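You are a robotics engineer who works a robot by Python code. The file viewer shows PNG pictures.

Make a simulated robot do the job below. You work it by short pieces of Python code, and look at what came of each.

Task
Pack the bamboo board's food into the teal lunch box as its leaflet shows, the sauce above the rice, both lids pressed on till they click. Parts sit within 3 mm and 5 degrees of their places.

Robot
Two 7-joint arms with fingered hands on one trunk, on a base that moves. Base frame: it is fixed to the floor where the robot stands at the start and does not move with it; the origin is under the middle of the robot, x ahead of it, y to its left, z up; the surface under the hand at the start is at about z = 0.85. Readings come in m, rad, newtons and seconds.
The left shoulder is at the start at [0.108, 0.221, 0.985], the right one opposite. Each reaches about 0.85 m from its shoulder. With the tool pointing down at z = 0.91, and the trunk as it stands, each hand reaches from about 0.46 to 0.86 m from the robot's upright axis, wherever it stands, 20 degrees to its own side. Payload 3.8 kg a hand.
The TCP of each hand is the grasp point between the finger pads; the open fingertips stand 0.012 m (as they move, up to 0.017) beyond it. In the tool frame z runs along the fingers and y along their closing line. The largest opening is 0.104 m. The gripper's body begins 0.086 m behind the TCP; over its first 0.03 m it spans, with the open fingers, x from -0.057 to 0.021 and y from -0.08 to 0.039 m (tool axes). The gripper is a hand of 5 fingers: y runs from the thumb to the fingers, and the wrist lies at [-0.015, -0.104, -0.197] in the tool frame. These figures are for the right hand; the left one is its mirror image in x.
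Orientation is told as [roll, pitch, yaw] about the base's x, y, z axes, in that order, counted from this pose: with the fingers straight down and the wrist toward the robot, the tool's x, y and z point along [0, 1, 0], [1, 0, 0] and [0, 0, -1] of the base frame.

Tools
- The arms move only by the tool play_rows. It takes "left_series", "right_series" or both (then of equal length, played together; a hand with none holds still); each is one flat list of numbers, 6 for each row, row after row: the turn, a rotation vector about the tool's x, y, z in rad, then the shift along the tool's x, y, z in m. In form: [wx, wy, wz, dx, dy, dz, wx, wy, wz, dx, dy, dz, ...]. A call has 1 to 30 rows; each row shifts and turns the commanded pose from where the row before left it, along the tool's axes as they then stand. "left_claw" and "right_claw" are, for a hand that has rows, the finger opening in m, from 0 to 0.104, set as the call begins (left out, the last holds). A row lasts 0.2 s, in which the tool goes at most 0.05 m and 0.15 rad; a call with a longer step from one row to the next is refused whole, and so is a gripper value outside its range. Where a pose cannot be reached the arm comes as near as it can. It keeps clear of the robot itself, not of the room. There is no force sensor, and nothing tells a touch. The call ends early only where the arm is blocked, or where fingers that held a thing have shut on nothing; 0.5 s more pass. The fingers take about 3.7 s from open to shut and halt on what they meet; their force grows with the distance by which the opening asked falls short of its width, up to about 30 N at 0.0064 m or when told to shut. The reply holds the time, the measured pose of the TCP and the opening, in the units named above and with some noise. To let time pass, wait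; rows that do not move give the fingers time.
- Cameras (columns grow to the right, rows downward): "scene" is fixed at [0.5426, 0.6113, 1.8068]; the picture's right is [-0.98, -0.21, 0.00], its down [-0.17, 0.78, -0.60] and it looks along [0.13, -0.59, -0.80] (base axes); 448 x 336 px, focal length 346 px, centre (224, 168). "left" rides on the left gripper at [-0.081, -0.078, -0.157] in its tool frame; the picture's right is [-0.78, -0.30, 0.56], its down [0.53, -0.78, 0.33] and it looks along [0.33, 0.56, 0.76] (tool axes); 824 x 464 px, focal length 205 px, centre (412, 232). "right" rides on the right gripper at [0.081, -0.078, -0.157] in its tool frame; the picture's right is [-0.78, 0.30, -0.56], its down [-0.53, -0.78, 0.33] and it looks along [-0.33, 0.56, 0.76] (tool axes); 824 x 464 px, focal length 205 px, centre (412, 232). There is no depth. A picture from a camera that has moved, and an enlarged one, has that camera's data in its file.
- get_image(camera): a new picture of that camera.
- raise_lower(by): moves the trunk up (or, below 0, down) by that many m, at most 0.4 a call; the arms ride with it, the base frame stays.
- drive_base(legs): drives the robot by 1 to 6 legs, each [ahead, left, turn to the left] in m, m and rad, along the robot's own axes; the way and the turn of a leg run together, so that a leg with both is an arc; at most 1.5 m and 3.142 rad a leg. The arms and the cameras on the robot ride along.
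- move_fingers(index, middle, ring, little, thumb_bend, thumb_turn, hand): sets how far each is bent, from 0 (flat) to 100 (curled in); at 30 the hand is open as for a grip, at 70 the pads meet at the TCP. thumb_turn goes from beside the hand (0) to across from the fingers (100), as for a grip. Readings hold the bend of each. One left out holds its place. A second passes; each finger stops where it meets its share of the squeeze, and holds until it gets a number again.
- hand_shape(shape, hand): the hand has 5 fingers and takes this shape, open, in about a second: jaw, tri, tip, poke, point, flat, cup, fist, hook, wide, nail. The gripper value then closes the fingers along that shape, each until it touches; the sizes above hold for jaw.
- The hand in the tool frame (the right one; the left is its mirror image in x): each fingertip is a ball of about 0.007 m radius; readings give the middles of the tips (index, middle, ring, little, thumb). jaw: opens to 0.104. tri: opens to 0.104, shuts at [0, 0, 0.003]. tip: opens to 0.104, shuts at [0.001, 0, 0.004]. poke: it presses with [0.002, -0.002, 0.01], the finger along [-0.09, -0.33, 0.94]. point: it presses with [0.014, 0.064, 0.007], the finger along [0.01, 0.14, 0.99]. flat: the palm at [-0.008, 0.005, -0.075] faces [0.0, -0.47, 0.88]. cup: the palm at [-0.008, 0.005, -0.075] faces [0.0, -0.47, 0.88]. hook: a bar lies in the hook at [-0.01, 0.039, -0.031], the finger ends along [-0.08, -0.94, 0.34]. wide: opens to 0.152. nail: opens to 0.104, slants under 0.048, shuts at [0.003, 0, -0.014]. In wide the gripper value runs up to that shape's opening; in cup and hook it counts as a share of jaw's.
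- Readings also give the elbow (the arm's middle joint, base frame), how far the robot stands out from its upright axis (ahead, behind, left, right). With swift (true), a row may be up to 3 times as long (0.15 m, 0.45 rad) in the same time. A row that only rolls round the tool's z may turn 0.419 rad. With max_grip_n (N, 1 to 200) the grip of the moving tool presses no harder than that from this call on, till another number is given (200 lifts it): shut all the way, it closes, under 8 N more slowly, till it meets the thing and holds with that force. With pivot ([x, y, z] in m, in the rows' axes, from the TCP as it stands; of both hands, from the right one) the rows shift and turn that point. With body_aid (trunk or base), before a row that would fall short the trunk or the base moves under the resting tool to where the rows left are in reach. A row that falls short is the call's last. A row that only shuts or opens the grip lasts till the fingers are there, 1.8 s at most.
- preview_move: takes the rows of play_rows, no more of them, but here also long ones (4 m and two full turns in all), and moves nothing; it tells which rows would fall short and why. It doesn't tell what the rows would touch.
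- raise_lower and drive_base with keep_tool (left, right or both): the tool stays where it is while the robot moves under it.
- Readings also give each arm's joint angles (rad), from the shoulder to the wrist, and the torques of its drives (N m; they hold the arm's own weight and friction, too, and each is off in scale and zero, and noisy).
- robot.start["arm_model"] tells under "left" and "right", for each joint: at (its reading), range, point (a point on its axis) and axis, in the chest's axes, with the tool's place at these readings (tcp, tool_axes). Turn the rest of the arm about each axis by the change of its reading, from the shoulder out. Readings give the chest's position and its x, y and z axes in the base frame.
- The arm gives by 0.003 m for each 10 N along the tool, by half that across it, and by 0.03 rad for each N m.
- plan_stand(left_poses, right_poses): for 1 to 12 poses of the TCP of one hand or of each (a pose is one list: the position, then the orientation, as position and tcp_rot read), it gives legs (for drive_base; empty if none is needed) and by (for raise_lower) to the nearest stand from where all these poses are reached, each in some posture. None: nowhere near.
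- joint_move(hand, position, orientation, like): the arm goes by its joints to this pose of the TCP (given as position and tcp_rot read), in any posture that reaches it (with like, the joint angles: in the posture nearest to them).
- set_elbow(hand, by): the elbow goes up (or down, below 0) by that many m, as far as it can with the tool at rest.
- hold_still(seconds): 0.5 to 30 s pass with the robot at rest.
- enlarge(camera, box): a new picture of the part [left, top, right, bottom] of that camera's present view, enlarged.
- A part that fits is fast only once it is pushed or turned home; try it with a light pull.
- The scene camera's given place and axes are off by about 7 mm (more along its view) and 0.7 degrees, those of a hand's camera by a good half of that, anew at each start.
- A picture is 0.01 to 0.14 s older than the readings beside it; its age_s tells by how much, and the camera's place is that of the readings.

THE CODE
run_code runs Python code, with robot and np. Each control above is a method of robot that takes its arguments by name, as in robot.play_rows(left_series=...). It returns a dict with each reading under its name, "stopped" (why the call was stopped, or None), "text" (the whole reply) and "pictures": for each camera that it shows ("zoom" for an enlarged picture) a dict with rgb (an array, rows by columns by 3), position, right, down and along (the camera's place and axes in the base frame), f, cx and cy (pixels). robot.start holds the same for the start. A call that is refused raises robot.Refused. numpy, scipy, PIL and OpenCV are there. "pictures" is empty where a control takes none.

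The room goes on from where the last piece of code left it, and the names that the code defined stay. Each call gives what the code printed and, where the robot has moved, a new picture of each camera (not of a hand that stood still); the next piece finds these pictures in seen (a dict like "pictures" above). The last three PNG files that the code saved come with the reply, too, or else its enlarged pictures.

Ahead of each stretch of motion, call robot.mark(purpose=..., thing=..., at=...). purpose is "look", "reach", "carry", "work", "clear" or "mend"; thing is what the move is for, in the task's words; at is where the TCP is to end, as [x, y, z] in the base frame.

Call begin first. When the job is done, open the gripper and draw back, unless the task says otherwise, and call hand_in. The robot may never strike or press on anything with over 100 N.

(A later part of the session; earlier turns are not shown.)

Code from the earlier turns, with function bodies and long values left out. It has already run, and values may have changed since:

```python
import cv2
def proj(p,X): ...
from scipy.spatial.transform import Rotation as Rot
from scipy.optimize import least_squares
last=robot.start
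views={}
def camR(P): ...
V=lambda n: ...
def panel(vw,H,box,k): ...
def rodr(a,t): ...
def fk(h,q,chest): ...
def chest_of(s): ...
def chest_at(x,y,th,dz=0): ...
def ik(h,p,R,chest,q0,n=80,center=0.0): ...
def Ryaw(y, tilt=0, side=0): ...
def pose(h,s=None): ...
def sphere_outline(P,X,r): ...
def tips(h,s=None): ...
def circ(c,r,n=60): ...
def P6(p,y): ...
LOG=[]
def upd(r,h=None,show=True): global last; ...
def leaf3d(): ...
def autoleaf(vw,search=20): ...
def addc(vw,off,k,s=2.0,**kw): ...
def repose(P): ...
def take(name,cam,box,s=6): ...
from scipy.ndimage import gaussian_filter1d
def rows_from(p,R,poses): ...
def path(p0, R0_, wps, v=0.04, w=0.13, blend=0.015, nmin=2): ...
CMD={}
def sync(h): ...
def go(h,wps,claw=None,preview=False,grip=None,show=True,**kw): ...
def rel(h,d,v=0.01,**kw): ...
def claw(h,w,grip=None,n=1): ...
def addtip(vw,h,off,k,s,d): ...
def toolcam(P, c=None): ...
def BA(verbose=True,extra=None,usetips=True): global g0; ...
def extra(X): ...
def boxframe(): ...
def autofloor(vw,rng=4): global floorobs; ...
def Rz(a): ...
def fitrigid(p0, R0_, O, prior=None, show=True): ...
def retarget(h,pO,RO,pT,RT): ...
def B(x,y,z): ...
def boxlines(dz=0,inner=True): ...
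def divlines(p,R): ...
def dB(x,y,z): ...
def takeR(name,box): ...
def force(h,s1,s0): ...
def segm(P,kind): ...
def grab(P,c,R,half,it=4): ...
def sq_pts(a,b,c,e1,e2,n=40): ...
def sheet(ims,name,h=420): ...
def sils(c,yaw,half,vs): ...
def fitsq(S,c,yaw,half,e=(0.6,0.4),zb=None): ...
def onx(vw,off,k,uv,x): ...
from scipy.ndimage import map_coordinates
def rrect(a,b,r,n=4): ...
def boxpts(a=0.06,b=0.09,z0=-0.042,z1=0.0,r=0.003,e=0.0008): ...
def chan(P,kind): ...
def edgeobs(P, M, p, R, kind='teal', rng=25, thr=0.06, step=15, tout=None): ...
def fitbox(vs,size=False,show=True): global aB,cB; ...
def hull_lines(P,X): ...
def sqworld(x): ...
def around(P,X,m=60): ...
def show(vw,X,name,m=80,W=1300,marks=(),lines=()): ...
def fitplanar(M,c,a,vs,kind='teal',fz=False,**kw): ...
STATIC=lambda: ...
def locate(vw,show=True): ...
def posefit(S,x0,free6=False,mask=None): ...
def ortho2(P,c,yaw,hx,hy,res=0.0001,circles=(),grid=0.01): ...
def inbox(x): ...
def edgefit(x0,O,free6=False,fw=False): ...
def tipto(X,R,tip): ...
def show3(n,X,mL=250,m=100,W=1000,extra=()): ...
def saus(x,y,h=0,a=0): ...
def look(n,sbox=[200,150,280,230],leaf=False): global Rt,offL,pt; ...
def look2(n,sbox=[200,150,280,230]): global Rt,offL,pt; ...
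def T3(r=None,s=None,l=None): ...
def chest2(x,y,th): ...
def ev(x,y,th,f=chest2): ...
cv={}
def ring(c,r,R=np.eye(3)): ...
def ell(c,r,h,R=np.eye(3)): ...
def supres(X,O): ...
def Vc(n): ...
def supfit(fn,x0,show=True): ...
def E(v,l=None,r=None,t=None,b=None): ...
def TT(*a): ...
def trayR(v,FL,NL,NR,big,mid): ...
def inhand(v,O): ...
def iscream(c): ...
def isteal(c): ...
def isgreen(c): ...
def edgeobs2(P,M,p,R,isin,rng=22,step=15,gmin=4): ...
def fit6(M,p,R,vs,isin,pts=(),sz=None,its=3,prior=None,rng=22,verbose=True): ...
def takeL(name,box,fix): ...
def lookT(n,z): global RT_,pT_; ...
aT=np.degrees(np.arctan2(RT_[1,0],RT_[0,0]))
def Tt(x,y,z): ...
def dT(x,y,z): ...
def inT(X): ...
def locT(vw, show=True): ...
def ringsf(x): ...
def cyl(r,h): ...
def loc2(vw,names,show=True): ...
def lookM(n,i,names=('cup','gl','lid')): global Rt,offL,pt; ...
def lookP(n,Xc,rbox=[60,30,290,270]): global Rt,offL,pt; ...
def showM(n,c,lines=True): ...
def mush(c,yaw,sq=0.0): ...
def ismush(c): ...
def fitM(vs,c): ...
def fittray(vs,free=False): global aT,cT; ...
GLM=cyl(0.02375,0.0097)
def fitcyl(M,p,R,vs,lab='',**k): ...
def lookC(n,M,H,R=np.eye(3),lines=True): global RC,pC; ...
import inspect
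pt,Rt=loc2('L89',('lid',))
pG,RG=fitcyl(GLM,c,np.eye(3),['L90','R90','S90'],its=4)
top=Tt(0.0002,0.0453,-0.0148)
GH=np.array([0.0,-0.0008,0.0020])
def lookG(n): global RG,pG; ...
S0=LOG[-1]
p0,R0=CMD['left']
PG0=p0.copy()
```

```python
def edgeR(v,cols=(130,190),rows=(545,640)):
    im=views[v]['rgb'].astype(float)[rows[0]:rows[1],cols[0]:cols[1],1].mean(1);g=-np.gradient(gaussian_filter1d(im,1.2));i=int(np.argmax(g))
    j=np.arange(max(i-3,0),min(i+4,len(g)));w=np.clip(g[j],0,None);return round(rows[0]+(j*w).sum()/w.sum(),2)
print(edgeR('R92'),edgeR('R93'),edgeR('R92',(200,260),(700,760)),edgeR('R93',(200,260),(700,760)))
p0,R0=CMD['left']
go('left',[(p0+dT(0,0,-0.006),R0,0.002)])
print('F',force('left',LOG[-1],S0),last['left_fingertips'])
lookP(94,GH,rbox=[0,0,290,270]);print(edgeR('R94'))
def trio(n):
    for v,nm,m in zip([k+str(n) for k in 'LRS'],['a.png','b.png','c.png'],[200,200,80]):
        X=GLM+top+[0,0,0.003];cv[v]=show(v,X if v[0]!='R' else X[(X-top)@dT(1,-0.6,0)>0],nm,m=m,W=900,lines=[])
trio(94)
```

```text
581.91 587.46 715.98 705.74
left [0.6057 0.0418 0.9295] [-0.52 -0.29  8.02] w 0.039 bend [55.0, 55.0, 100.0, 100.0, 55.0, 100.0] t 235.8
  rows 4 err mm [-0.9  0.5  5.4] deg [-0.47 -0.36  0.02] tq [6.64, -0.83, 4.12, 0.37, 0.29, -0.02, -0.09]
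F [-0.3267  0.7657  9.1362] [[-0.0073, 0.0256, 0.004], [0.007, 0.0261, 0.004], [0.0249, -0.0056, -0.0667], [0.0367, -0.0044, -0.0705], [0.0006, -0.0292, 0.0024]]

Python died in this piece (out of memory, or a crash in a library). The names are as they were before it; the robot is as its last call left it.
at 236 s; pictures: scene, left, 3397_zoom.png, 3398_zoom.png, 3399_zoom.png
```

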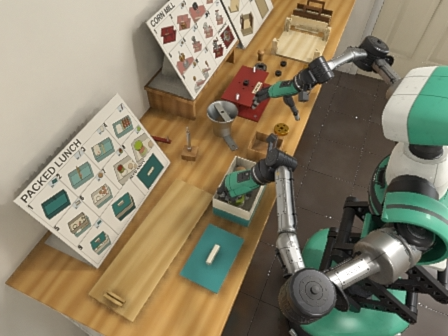

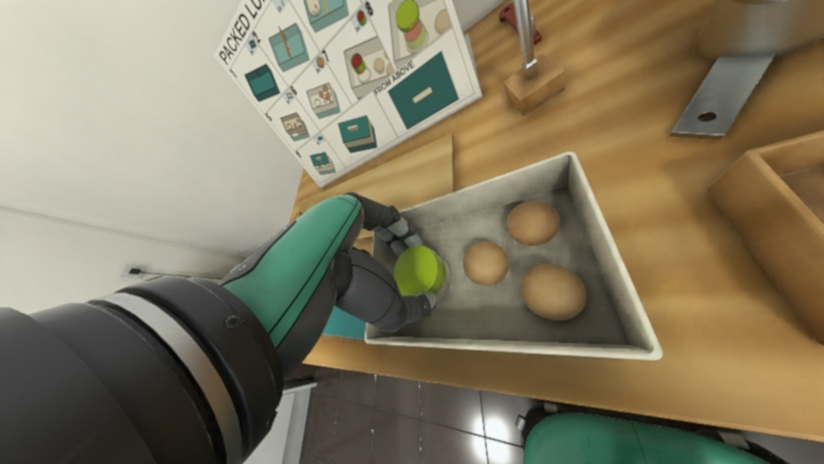

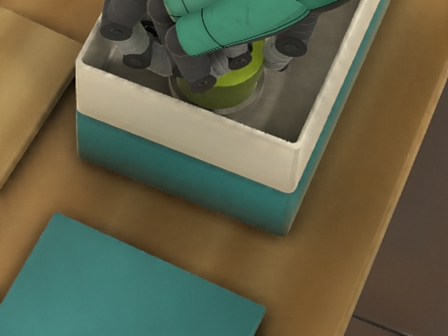

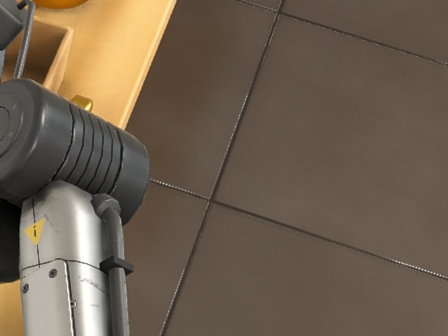

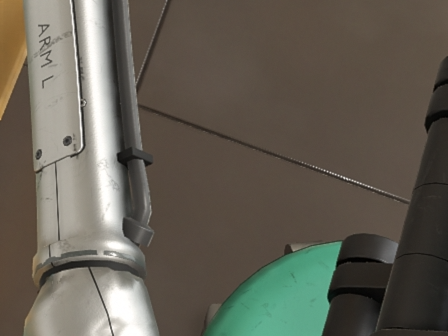

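```python
import gc,resource
print(resource.getrusage(resource.RUSAGE_SELF).ru_maxrss/1e3,'MB',len(views),sum(v['rgb'].nbytes for v in views.values())/1e6,len(LOG),[k for k in LOG[-1]][-2:],len(cv))
keep={'R58','S87','SB87','R87','R86','L86','R92','R93','L92','L93','S93','L87'}
print([(k,v['rgb'].shape[:2]) for k,v in views.items() if not (k[0] in 'LRS' and k[1:].isdigit())])
for k,v in views.items():
    if k not in keep and (k[0] in 'LRS' and k[1:].isdigit()) and int(k[1:])>8: v['rgb']=np.zeros((1,1,3),np.uint8)
for l in LOG:
    if 'pictures' in l: l['pictures']={}
gc.collect()
print(sum(v['rgb'].nbytes for v in views.values())/1e6)
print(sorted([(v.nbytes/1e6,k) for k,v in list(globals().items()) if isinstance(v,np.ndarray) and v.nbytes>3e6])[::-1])
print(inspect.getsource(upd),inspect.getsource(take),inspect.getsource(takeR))
print(CMD['left'][0],PG0)
```

```text
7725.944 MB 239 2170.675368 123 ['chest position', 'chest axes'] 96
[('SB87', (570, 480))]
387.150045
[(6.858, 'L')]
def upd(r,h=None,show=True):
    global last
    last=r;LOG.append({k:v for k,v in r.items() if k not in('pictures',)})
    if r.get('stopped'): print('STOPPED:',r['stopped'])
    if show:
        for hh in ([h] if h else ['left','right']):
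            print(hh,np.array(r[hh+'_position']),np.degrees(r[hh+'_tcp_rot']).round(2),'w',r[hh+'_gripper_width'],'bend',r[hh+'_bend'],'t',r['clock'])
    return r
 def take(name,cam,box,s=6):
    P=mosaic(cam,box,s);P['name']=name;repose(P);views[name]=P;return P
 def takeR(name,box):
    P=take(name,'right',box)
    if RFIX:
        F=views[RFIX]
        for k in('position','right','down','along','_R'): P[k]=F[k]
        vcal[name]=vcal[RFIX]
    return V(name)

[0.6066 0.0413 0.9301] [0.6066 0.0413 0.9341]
at 236 s; pictures: none, as the robot has not moved
```

```python
CMD['left']=(CMD['left'][0]+np.array([0,0,-0.006]),CMD['left'][1])
def sz(o,d=0):
    if isinstance(o,np.ndarray): return (o.base.nbytes if isinstance(o.base,np.ndarray) else o.nbytes)
    if d>3: return 0
    if isinstance(o,dict): return sum(sz(v,d+1) for v in o.values())
    if isinstance(o,(list,tuple)): return sum(sz(v,d+1) for v in o)
    return 0
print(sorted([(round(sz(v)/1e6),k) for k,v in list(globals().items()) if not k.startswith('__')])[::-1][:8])
print({k:round(sz(v)/1e6,1) for k,v in views['L93'].items() if sz(v)>1e4})
r=robot.get_image(camera='scene');print(r['text'][:600]);print([k for k in r])
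```

```text
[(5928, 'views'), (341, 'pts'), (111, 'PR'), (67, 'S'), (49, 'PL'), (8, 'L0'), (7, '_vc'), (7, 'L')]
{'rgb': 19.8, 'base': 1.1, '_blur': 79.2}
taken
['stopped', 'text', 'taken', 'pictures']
at 236 s; pictures: none, as the robot has not moved
```

```python
for k,v in views.items():
    v.pop('_blur',None)
for nm in ('pts','PR','S','PL','L0'):
    print(nm,type(globals()[nm]))
gc.collect()
print(sz(views)/1e6, {k:round(sz(v)/1e6,1) for k,v in views['L70'].items() if sz(v)>1e4})
```

```text
pts <class 'dict'>
PR <class 'dict'>
S <class 'list'>
PL <class 'dict'>
L0 <class 'dict'>
1891.386405 {'base': 1.1}
at 236 s; pictures: none, as the robot has not moved
```

```python
from collections import Counter
C_=Counter()
for k,v in views.items():
    for kk,x in v.items(): C_[kk]+=sz(x)/1e6
print({k:round(v) for k,v in C_.items() if v>5})
def tidy(n=None):
    for k,v in views.items():
        for kk in [kk for kk in v if kk not in('rgb','base') and sz(v[kk])>2e6]: v.pop(kk)
        if n and k not in keep and k[0] in 'LS' and k[1:].isdigit() and 8<int(k[1:])<n-6: v['rgb']=np.zeros((1,1,3),np.uint8)
    gc.collect()
tidy();print(sz(views)/1e6)
def edgeR(v,cols=(130,190),rows=(545,640)):
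    im=views[v]['rgb'].astype(float)[rows[0]:rows[1],cols[0]:cols[1],1].mean(1);g=-np.gradient(gaussian_filter1d(im,1.2));i=int(np.argmax(g))
    j=np.arange(max(i-3,0),min(i+4,len(g)));w=np.clip(g[j],0,None);return round(rows[0]+(j*w).sum()/w.sum(),2)
def trio(n):
    for v,nm,m in zip([k+str(n) for k in 'LRS'],['a.png','b.png','c.png'],[200,200,80]):
        X=GLM+top+[0,0,0.003];cv[v]=show(v,X if v[0]!='R' else X[(X-top)@dT(1,-0.6,0)>0],nm,m=m,W=900,lines=[])
    tidy(n)
upd(robot.hold_still(seconds=0.5),'left')
print('F',force('left',LOG[-1],S0))
lookP(94,GH,rbox=[0,0,290,270]);print([edgeR(v) for v in('R92','R93','R94')]);trio(94)
```

```text
{'rgb': 387, 'base': 221, '_cteal': 1284}
626.310405
left [0.6057 0.0419 0.9295] [-0.52 -0.29  8.02] w 0.039 bend [55.0, 55.0, 100.0, 100.0, 55.0, 100.0] t 236.3
F [-0.0925  0.3032  8.8627]
L94 n 138 mad 0.11 dv [-1.6 -0.   1.1  0.7 -1.6  0.7] tcp in tray [  1.21  44.49 -13.29] -cmd [ 0.4 -0.   4.8] [-0.37 -0.31  0.06]
held centre in tray [  0.47  44.2  -15.29] tips [[27.78, 46.51, -17.12], [-26.36, 34.9, -15.82]]
[np.float64(581.91), np.float64(587.46), np.float64(592.7)]
L94 a.png off [781, 731] k 1.3
R94 b.png off [-307, -47] k 1.0
S94 c.png off [93, 246] k 3.5
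at 236 s; pictures: scene, a.png, b.png, c.png
```

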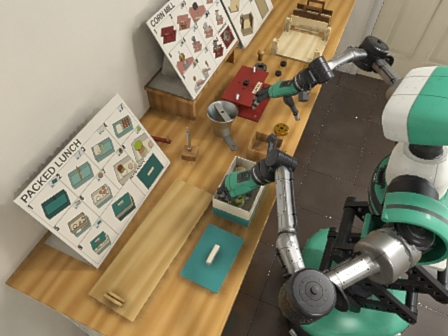

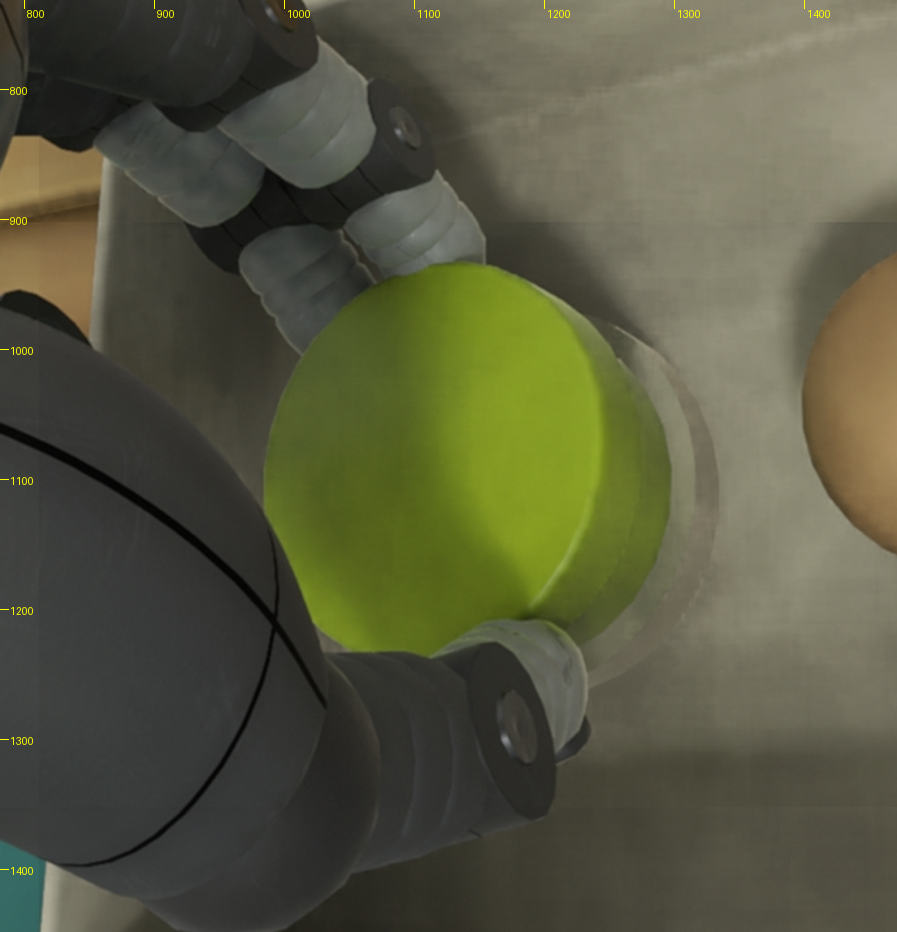

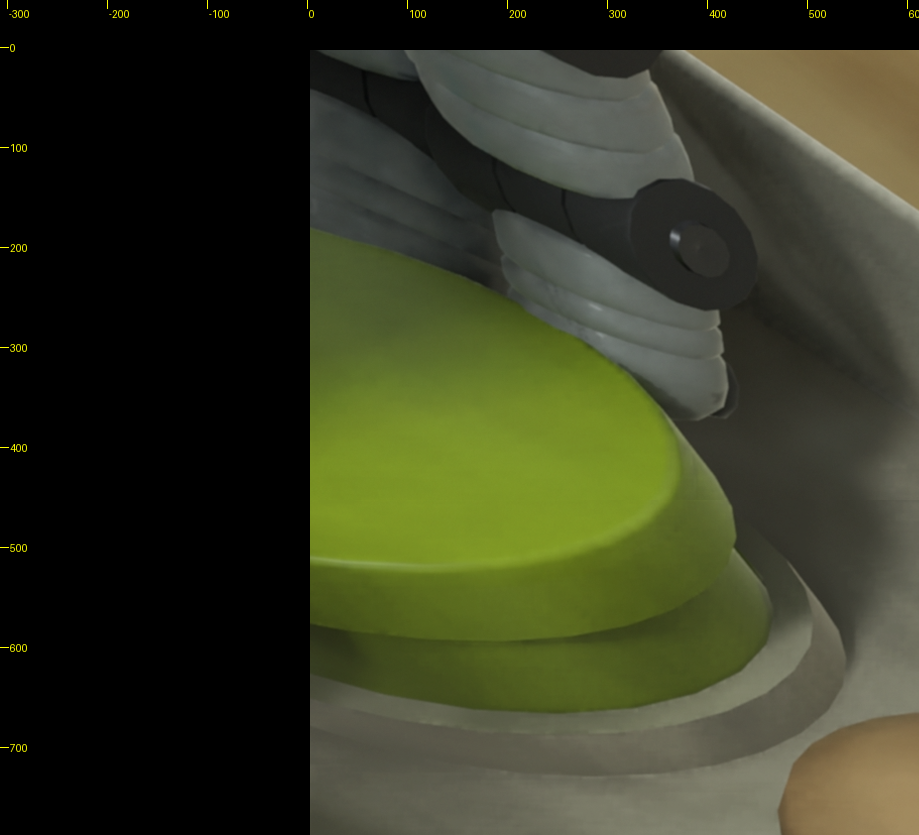

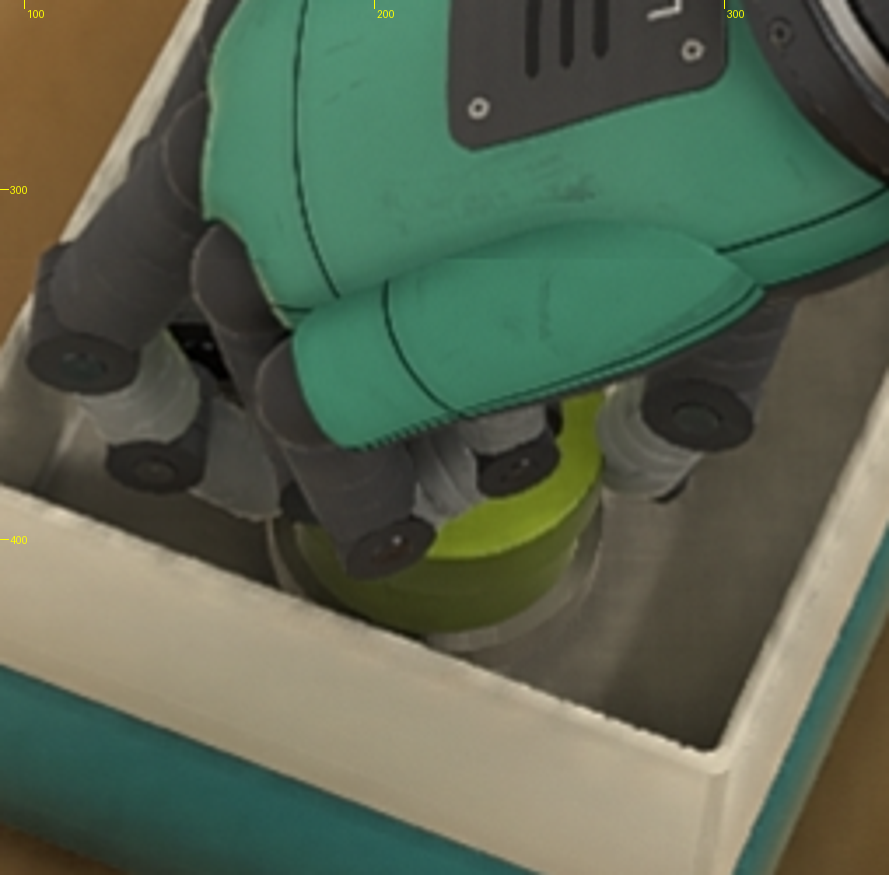

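```python
def fitlid(vs,c,tilt=False,r=0.02375,h=0.0097,rng=(10,5,4)):
    x=np.r_[c,0,0]
    th=np.linspace(0,2*np.pi,120,endpoint=False);U=np.c_[np.cos(th),np.sin(th),0*th]
    W=lambda x,M:M@Rot.from_rotvec([x[3]*40,x[4]*40,0]).as_matrix().T+x[:3]
    for g_ in rng:
        obs=[]
        for v in vs:
            P=V(v);q0=proj(P,c).astype(int);x0,y0=max(q0[0]-800,0),max(q0[1]-500,0)
            C=cv2.GaussianBlur(P['rgb'][y0:q0[1]+500,x0:q0[0]+800].astype(np.float32),(0,0),1.2);d=P['position']-c;d[2]=0;d/=np.linalg.norm(d);M=[];u_=[];n_=[]
            for u in U:
                s_=u@d
                if s_<-0.2: m=u*(r-0.0002)+[0,0,-0.0002]
                elif s_>0.3: m=u*r+[0,0,-h]
                else: continue
                a=proj(P,W(x,m));b=proj(P,W(x,m+1e-4*np.array([-u[1],u[0],0])));t=(b-a)/np.linalg.norm(b-a);n=np.array([t[1],-t[0]])
                s=np.arange(-g_-1,g_+2);Q=a+s[:,None]*n-0.5-[x0,y0]
                if Q.min()<6: continue
                pr=np.mean([np.stack([map_coordinates(C[...,k],[(Q+o*t)[:,1],(Q+o*t)[:,0]],order=1) for k in range(3)],1) for o in(-2,0,2)],0);g=np.linalg.norm(np.gradient(pr,axis=0),axis=1);k=1+np.argmax(g[1:-1])
                if g[k]<1.5 or g[k]<max(g[k-1],g[k+1]): continue
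                M.append(m);u_.append(a+n*(s[k]+0.5*(g[k-1]-g[k+1])/(g[k-1]-2*g[k]+g[k+1]-1e-9)));n_.append(n)
            if M: obs.append((P,np.array(M),np.array(u_),np.array(n_)))
        S_=least_squares(lambda x:np.concatenate([((proj(P,W(x,M))-u)*n).sum(1) for P,M,u,n in obs]+[x[3:]/(1 if tilt else 1e-7)]),x,x_scale=0.001,loss='cauchy',f_scale=1.5);x=S_.x
    ax=Rz(-aT)@Rot.from_rotvec([x[3]*40,x[4]*40,0]).as_matrix()[:,2]
    print(vs,[len(o[1]) for o in obs],'mad',np.median(abs(S_.fun)).round(2),'lid top',inT(x[:3]),'lean',np.degrees(ax[:2]).round(2));return x[:3]
for n in (92,93,94):
    fittray(['R%d'%n]+(['S%d'%n] if n>92 else []));locT('L%d'%n)
    for tl in (False,True): fitlid(['L%d'%n,'R%d'%n],Tt(0.0002,0.045,-0.0115),tl)
tidy()
```

```text
tray moved [-0.02  0.01  0.  ] 0.02
L92 n 137 mad 0.09 dv [-1.4  1.7  0.5  1.1 -0.6  0.9] tcp in tray [ 1.11 44.98 -8.93] -cmd [0.3 0.5 9.2] [-0.15  0.17  0.04]
['L92', 'R92'] [87, 46] mad 0.57 lid top [  0.47  45.22 -11.07] lean [-0. -0.]
['L92', 'R92'] [84, 44] mad 0.61 lid top [  0.38  44.99 -10.66] lean [ 0.81 -1.05]
tray moved [ 0.34  0.06 -0.  ] 0.01
L93 n 135 mad 0.08 dv [-2.6  1.6 -1.   1.5 -1.1  0.2] tcp in tray [ 0.89 44.28 -9.46] -cmd [ 0.3 -0.1  8.6] [-0.22 -0.05  0.08]
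['L93', 'R93'] [78, 44] mad 0.76 lid top [  0.21  44.9  -11.58] lean [-0. -0.]
['L93', 'R93'] [78, 44] mad 0.66 lid top [  0.1   44.62 -11.03] lean [ 0.63 -1.55]
tray moved [ 0.36 -0.02 -0.  ] 0.04
L94 n 138 mad 0.11 dv [-2.4 -0.4  0.1  0.7 -2.3  1. ] tcp in tray [  1.21  44.49 -13.29] -cmd [ 1.  -0.1  4.8] [-0.37 -0.3   0.13]
['L94', 'R94'] [79, 50] mad 0.85 lid top [  0.6   45.29 -13.  ] lean [-0. -0.]
['L94', 'R94'] [87, 48] mad 0.63 lid top [  0.48  45.13 -12.62] lean [ 0.23 -1.55]
at 236 s; pictures: none, as the robot has not moved
```

```python
p0,R0=CMD['left'];PGP=p0.copy()
robot.mark(purpose='work',thing='light pull on the green lid to check that it holds',at=(p0+[0,0,0.010]).tolist())
go('left',[(p0+[0,0,0.010],R0,0.004)])
print('F',force('left',LOG[-1],S0))
lookP(95,GH,rbox=[0,0,290,270]);fittray(['R95','S95']);locT('L95')
fitlid(['L95','R95'],views['L95']['true'][0]+views['L95']['true'][1]@np.array([0.0008,-0.0004,-0.0004]),True);trio(95)
```

```text
left [0.6065 0.0418 0.9337] [-0.11  0.17  8.08] w 0.0386 bend [55.0, 55.0, 100.0, 100.0, 55.0, 100.0] t 237.2
  rows 3 err mm [-0.1  0.5 -0.4] deg [-0.14  0.15  0.08] tq [11.25, -1.78, 8.17, -0.57, -0.7, -0.05, -0.08]
F [-0.0126 -0.0368 -1.438 ]
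L95 n 136 mad 0.1 dv [-1.8  0.8 -0.9 -0.5 -1.6  0.7] tcp in tray [ 1.27 45.2  -8.08] -cmd [1.2 0.6 0. ] [-0.19  0.15  0.11]
held centre in tray [  0.52  44.91 -10.08] tips [[27.81, 47.21, -12.14], [-26.33, 35.62, -10.4]]
tray moved [-0.61 -0.05 -0.  ] -0.07
L95 n 136 mad 0.11 dv [-1.1  1.2 -0.  -0.5 -0.9  0.4] tcp in tray [ 1.27 45.2  -8.09] -cmd [0.6 0.6 0. ] [-0.19  0.14  0.04]
['L95', 'R95'] [81, 43] mad 0.65 lid top [ 0.28 45.71 -8.98] lean [-1.03 -1.74]
L95 a.png off [804, 740] k 1.3
R95 b.png off [-307, -47] k 1.0
S95 c.png off [93, 246] k 3.5
at 238 s; pictures: scene, left, a.png, b.png, c.png
```

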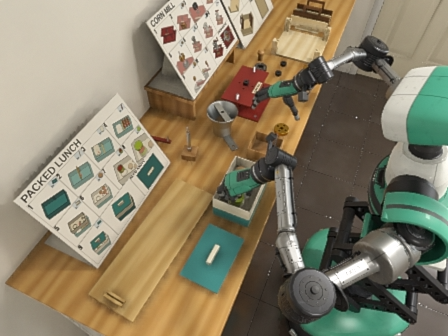

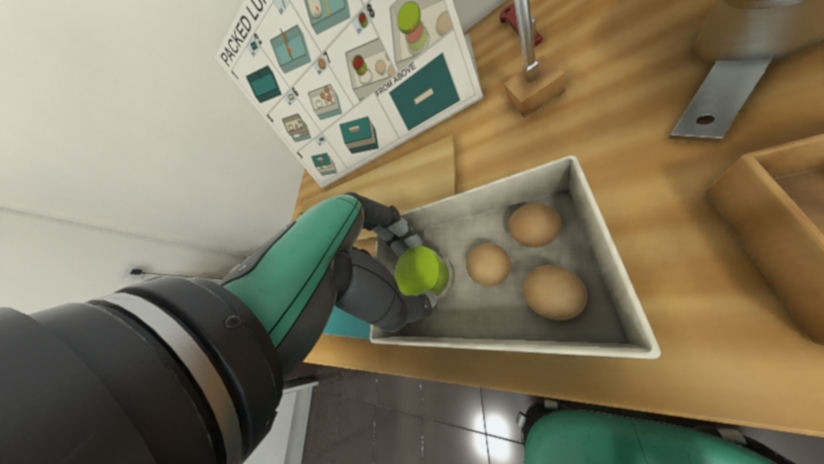

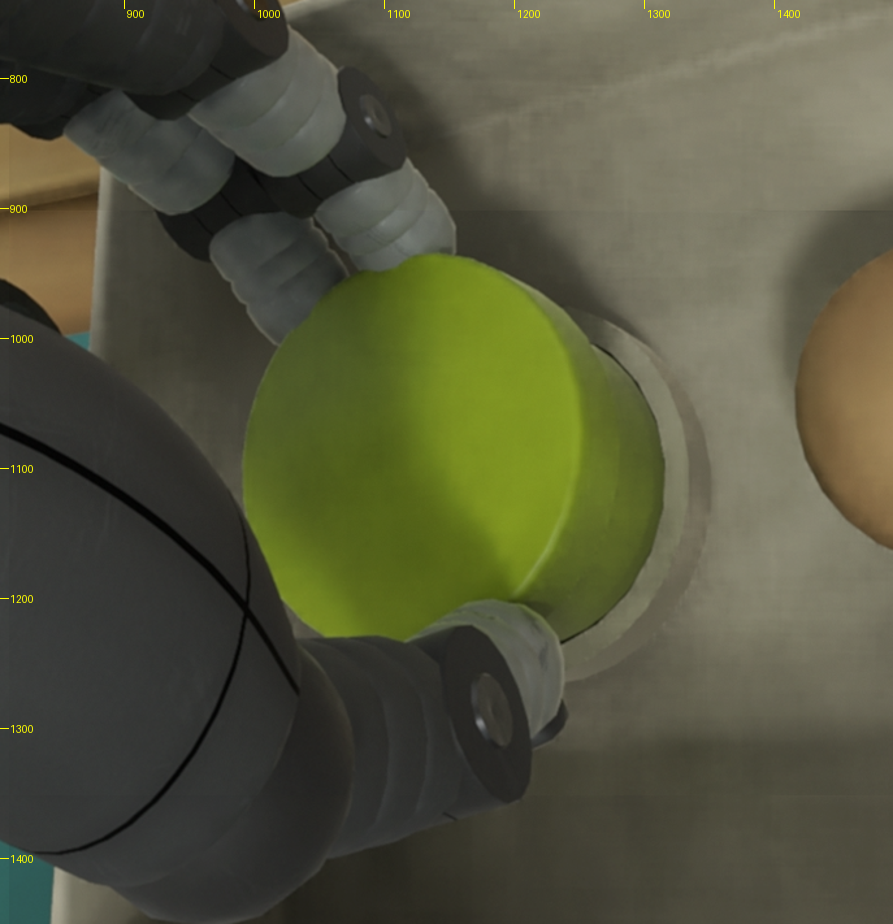

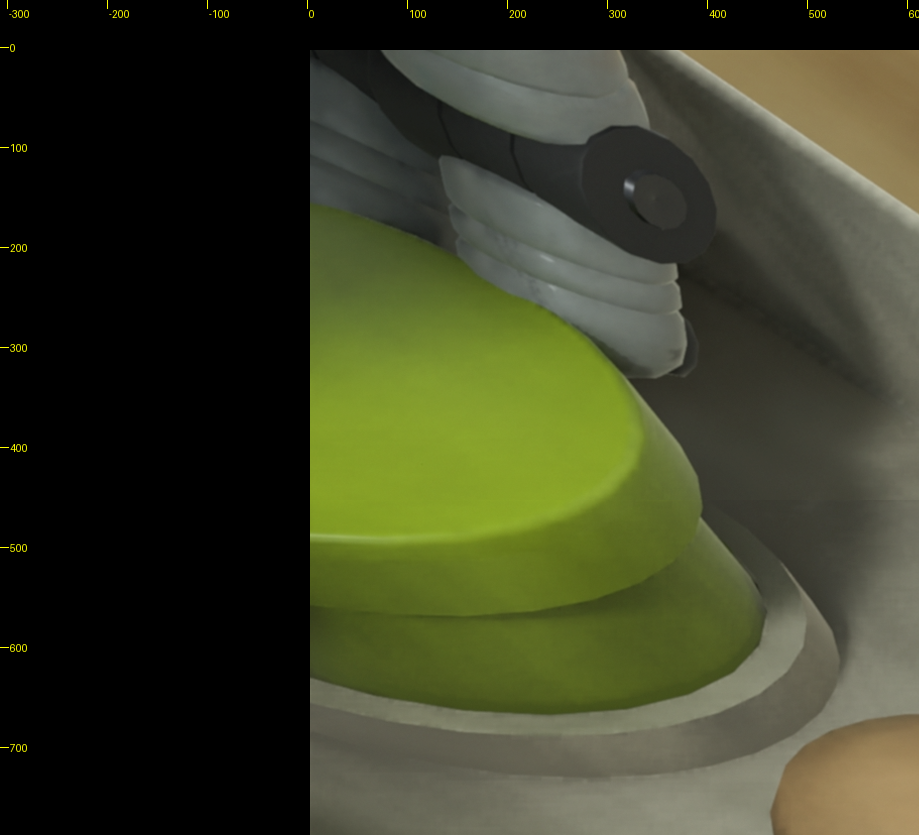

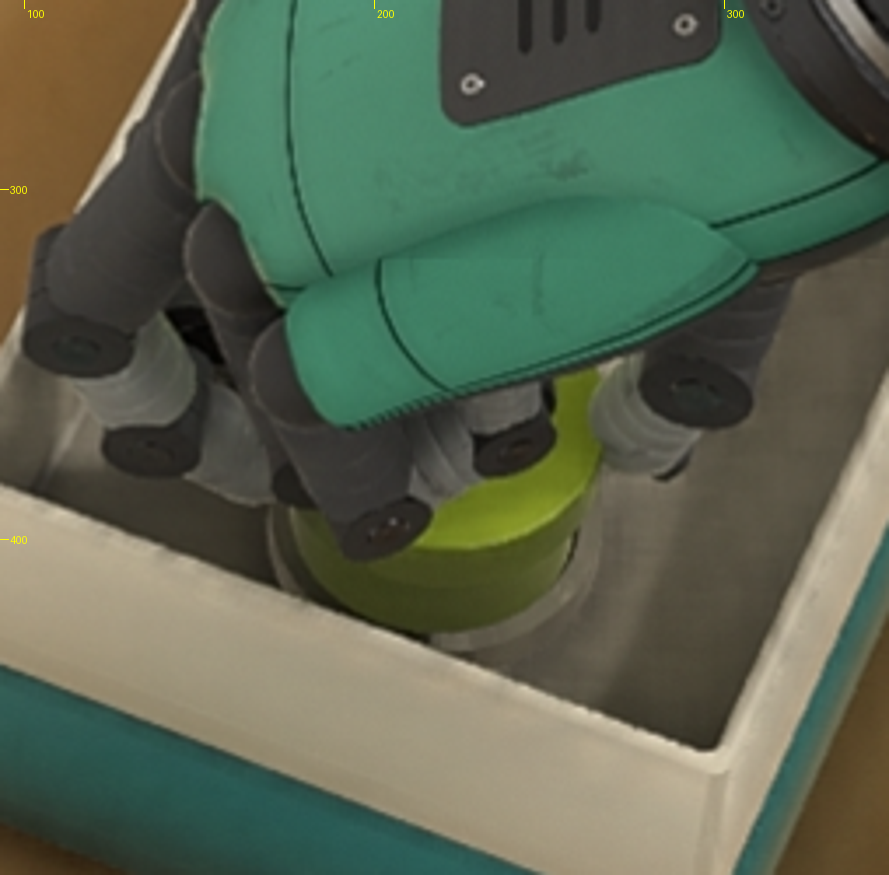

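```python
from PIL import Image
def sbs(vs,box,k,name,g=1.0):
    ims=[cv2.resize(views[v]['rgb'][box[1]:box[3],box[0]:box[2]],None,fx=k,fy=k,interpolation=cv2.INTER_CUBIC) for v in vs]
    Image.fromarray(np.clip(np.hstack(ims)*g,0,255).astype(np.uint8)).save(name)
sbs(['L91','L92','L95'],[1200,960,1370,1280],3,'a.png',1.5)
sbs(['R92','R95'],[250,440,520,700],3,'b.png',1.6)
sbs(['S92','S95'],[200,370,280,440],8,'c.png',1.5)
```

```text
Traceback (most recent call last):
  File "code145", line 5, in <module>
    sbs(['L91','L92','L95'],[1200,960,1370,1280],3,'a.png',1.5)
    ~~~^^^^^^^^^^^^^^^^^^^^^^^^^^^^^^^^^^^^^^^^^^^^^^^^^^^^^^^^
  File "code145", line 3, in sbs
    ims=[cv2.resize(views[v]['rgb'][box[1]:box[3],box[0]:box[2]],None,fx=k,fy=k,interpolation=cv2.INTER_CUBIC) for v in vs]
         ~~~~~~~~~~^^^^^^^^^^^^^^^^^^^^^^^^^^^^^^^^^^^^^^^^^^^^^^^^^^^^^^^^^^^^^^^^^^^^^^^^^^^^^^^^^^^^^^^^^^^
cv2.error: OpenCV(4.12.0) /io/opencv/modules/imgproc/src/resize.cpp:4208: error: (-215:Assertion failed) !ssize.empty() in function 'resize'
at 238 s; pictures: none, as the robot has not moved
```

```python
sbs(['L92','L93','L95'],[1200,960,1370,1280],3,'a.png',1.5)
sbs(['R92','R95'],[250,440,520,700],3,'b.png',1.6)
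sbs(['S93','S95'],[200,370,280,440],8,'c.png',1.5)
```

```text
at 238 s; pictures: a.png, b.png, c.png
```

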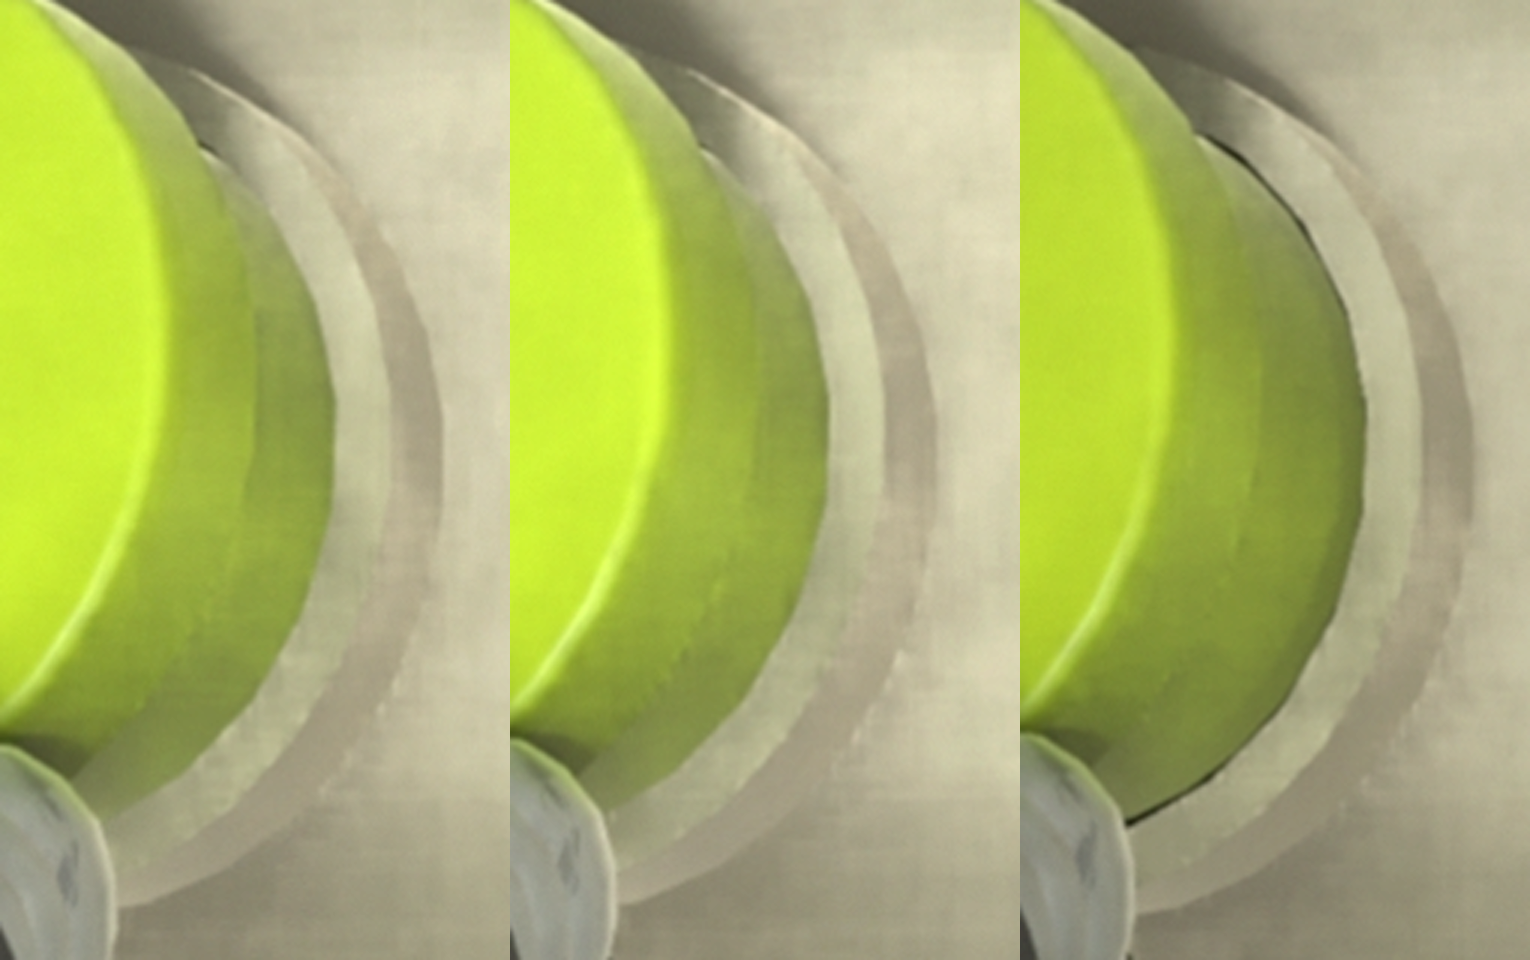

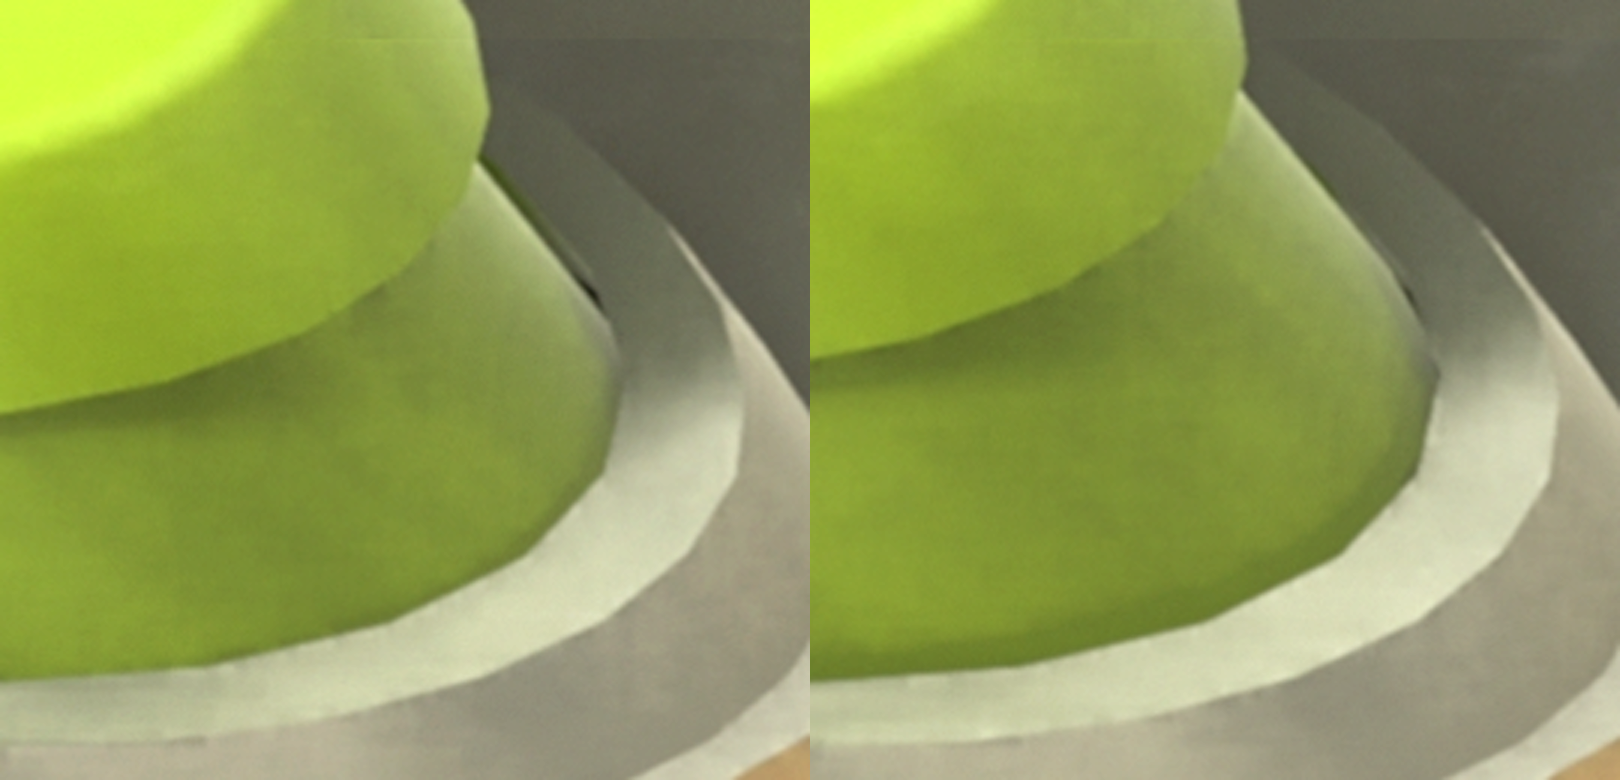

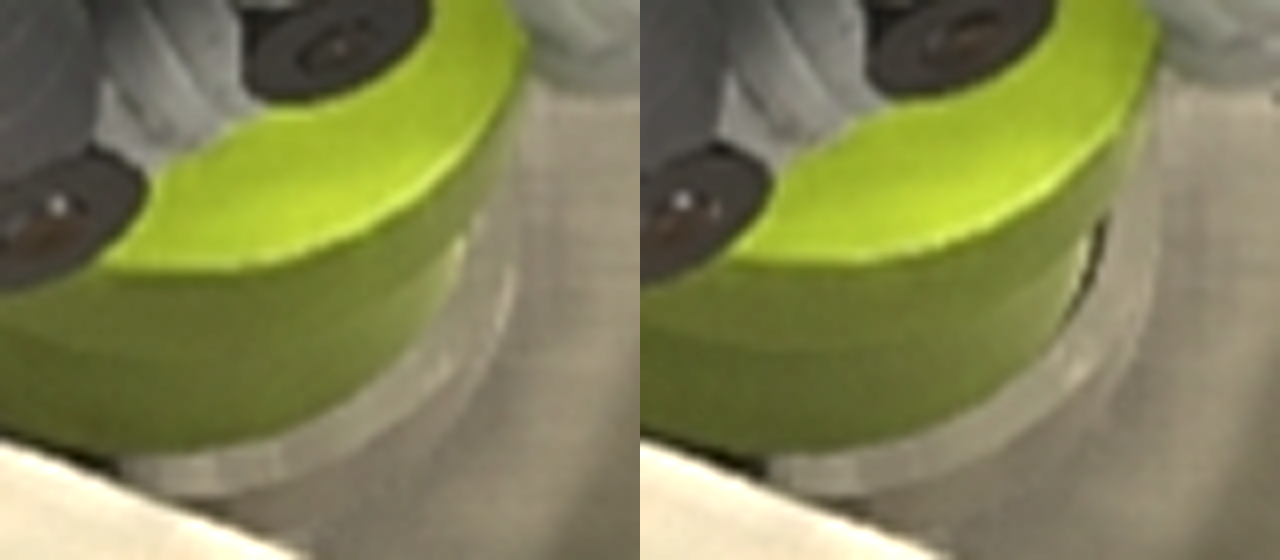

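```python
p0,R0=CMD['left']
p1=PGP+dT(-0.0003,0,-0.003)
robot.mark(purpose='work',thing='press the closed sauce cup home in its ring',at=p1.tolist())
go('left',[(p1,R0,0.003)],claw=0.0,grip=28)
print('F',force('left',LOG[-1],S0))
lookP(96,GH,rbox=[0,0,290,270]);fittray(['R96','S96']);locT('L96')
for tl in(False,True): fitlid(['L96','R96'],Tt(0.0004,0.0452,-0.013),tl)
trio(96)
```

```text
left [0.6077 0.0427 0.9291] [-0.34 -0.4   8.14] w 0.0357 bend [55.0, 56.0, 100.0, 100.0, 55.0, 100.0] t 239.2
  rows 5 err mm [1.3 1.3 8. ] deg [-0.28 -0.45  0.13] tq [5.1, -0.99, 2.98, 0.71, 0.72, -0.08, -0.15]
F [ 0.3772  0.8623 12.062 ]
L96 n 136 mad 0.09 dv [-1.   2.7  0.3  0.6  0.2 -0.4] tcp in tray [  0.87  45.02 -13.57] -cmd [0.5 0.5 7.5] [-0.41 -0.32  0.08]
held centre in tray [  0.14  44.73 -15.57] tips [[27.44, 47.05, -17.39], [-24.98, 35.41, -17.29]]
tray moved [ 0.71 -0.02 -0.  ] 0.07
L96 n 136 mad 0.09 dv [-1.6  2.2 -0.7  0.7 -0.5 -0.1] tcp in tray [  0.87  45.02 -13.57] -cmd [1.1 0.3 7.5] [-0.41 -0.33  0.15]
['L96', 'R96'] [70, 51] mad 0.84 lid top [  1.02  46.19 -13.23] lean [-0. -0.]
['L96', 'R96'] [80, 49] mad 0.71 lid top [  0.87  45.98 -12.78] lean [ 0.11 -1.59]
L96 a.png off [782, 732] k 1.3
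R96 b.png off [-307, -47] k 1.0
S96 c.png off [93, 246] k 3.5
at 239 s; pictures: scene, left, a.png, b.png, c.png
```

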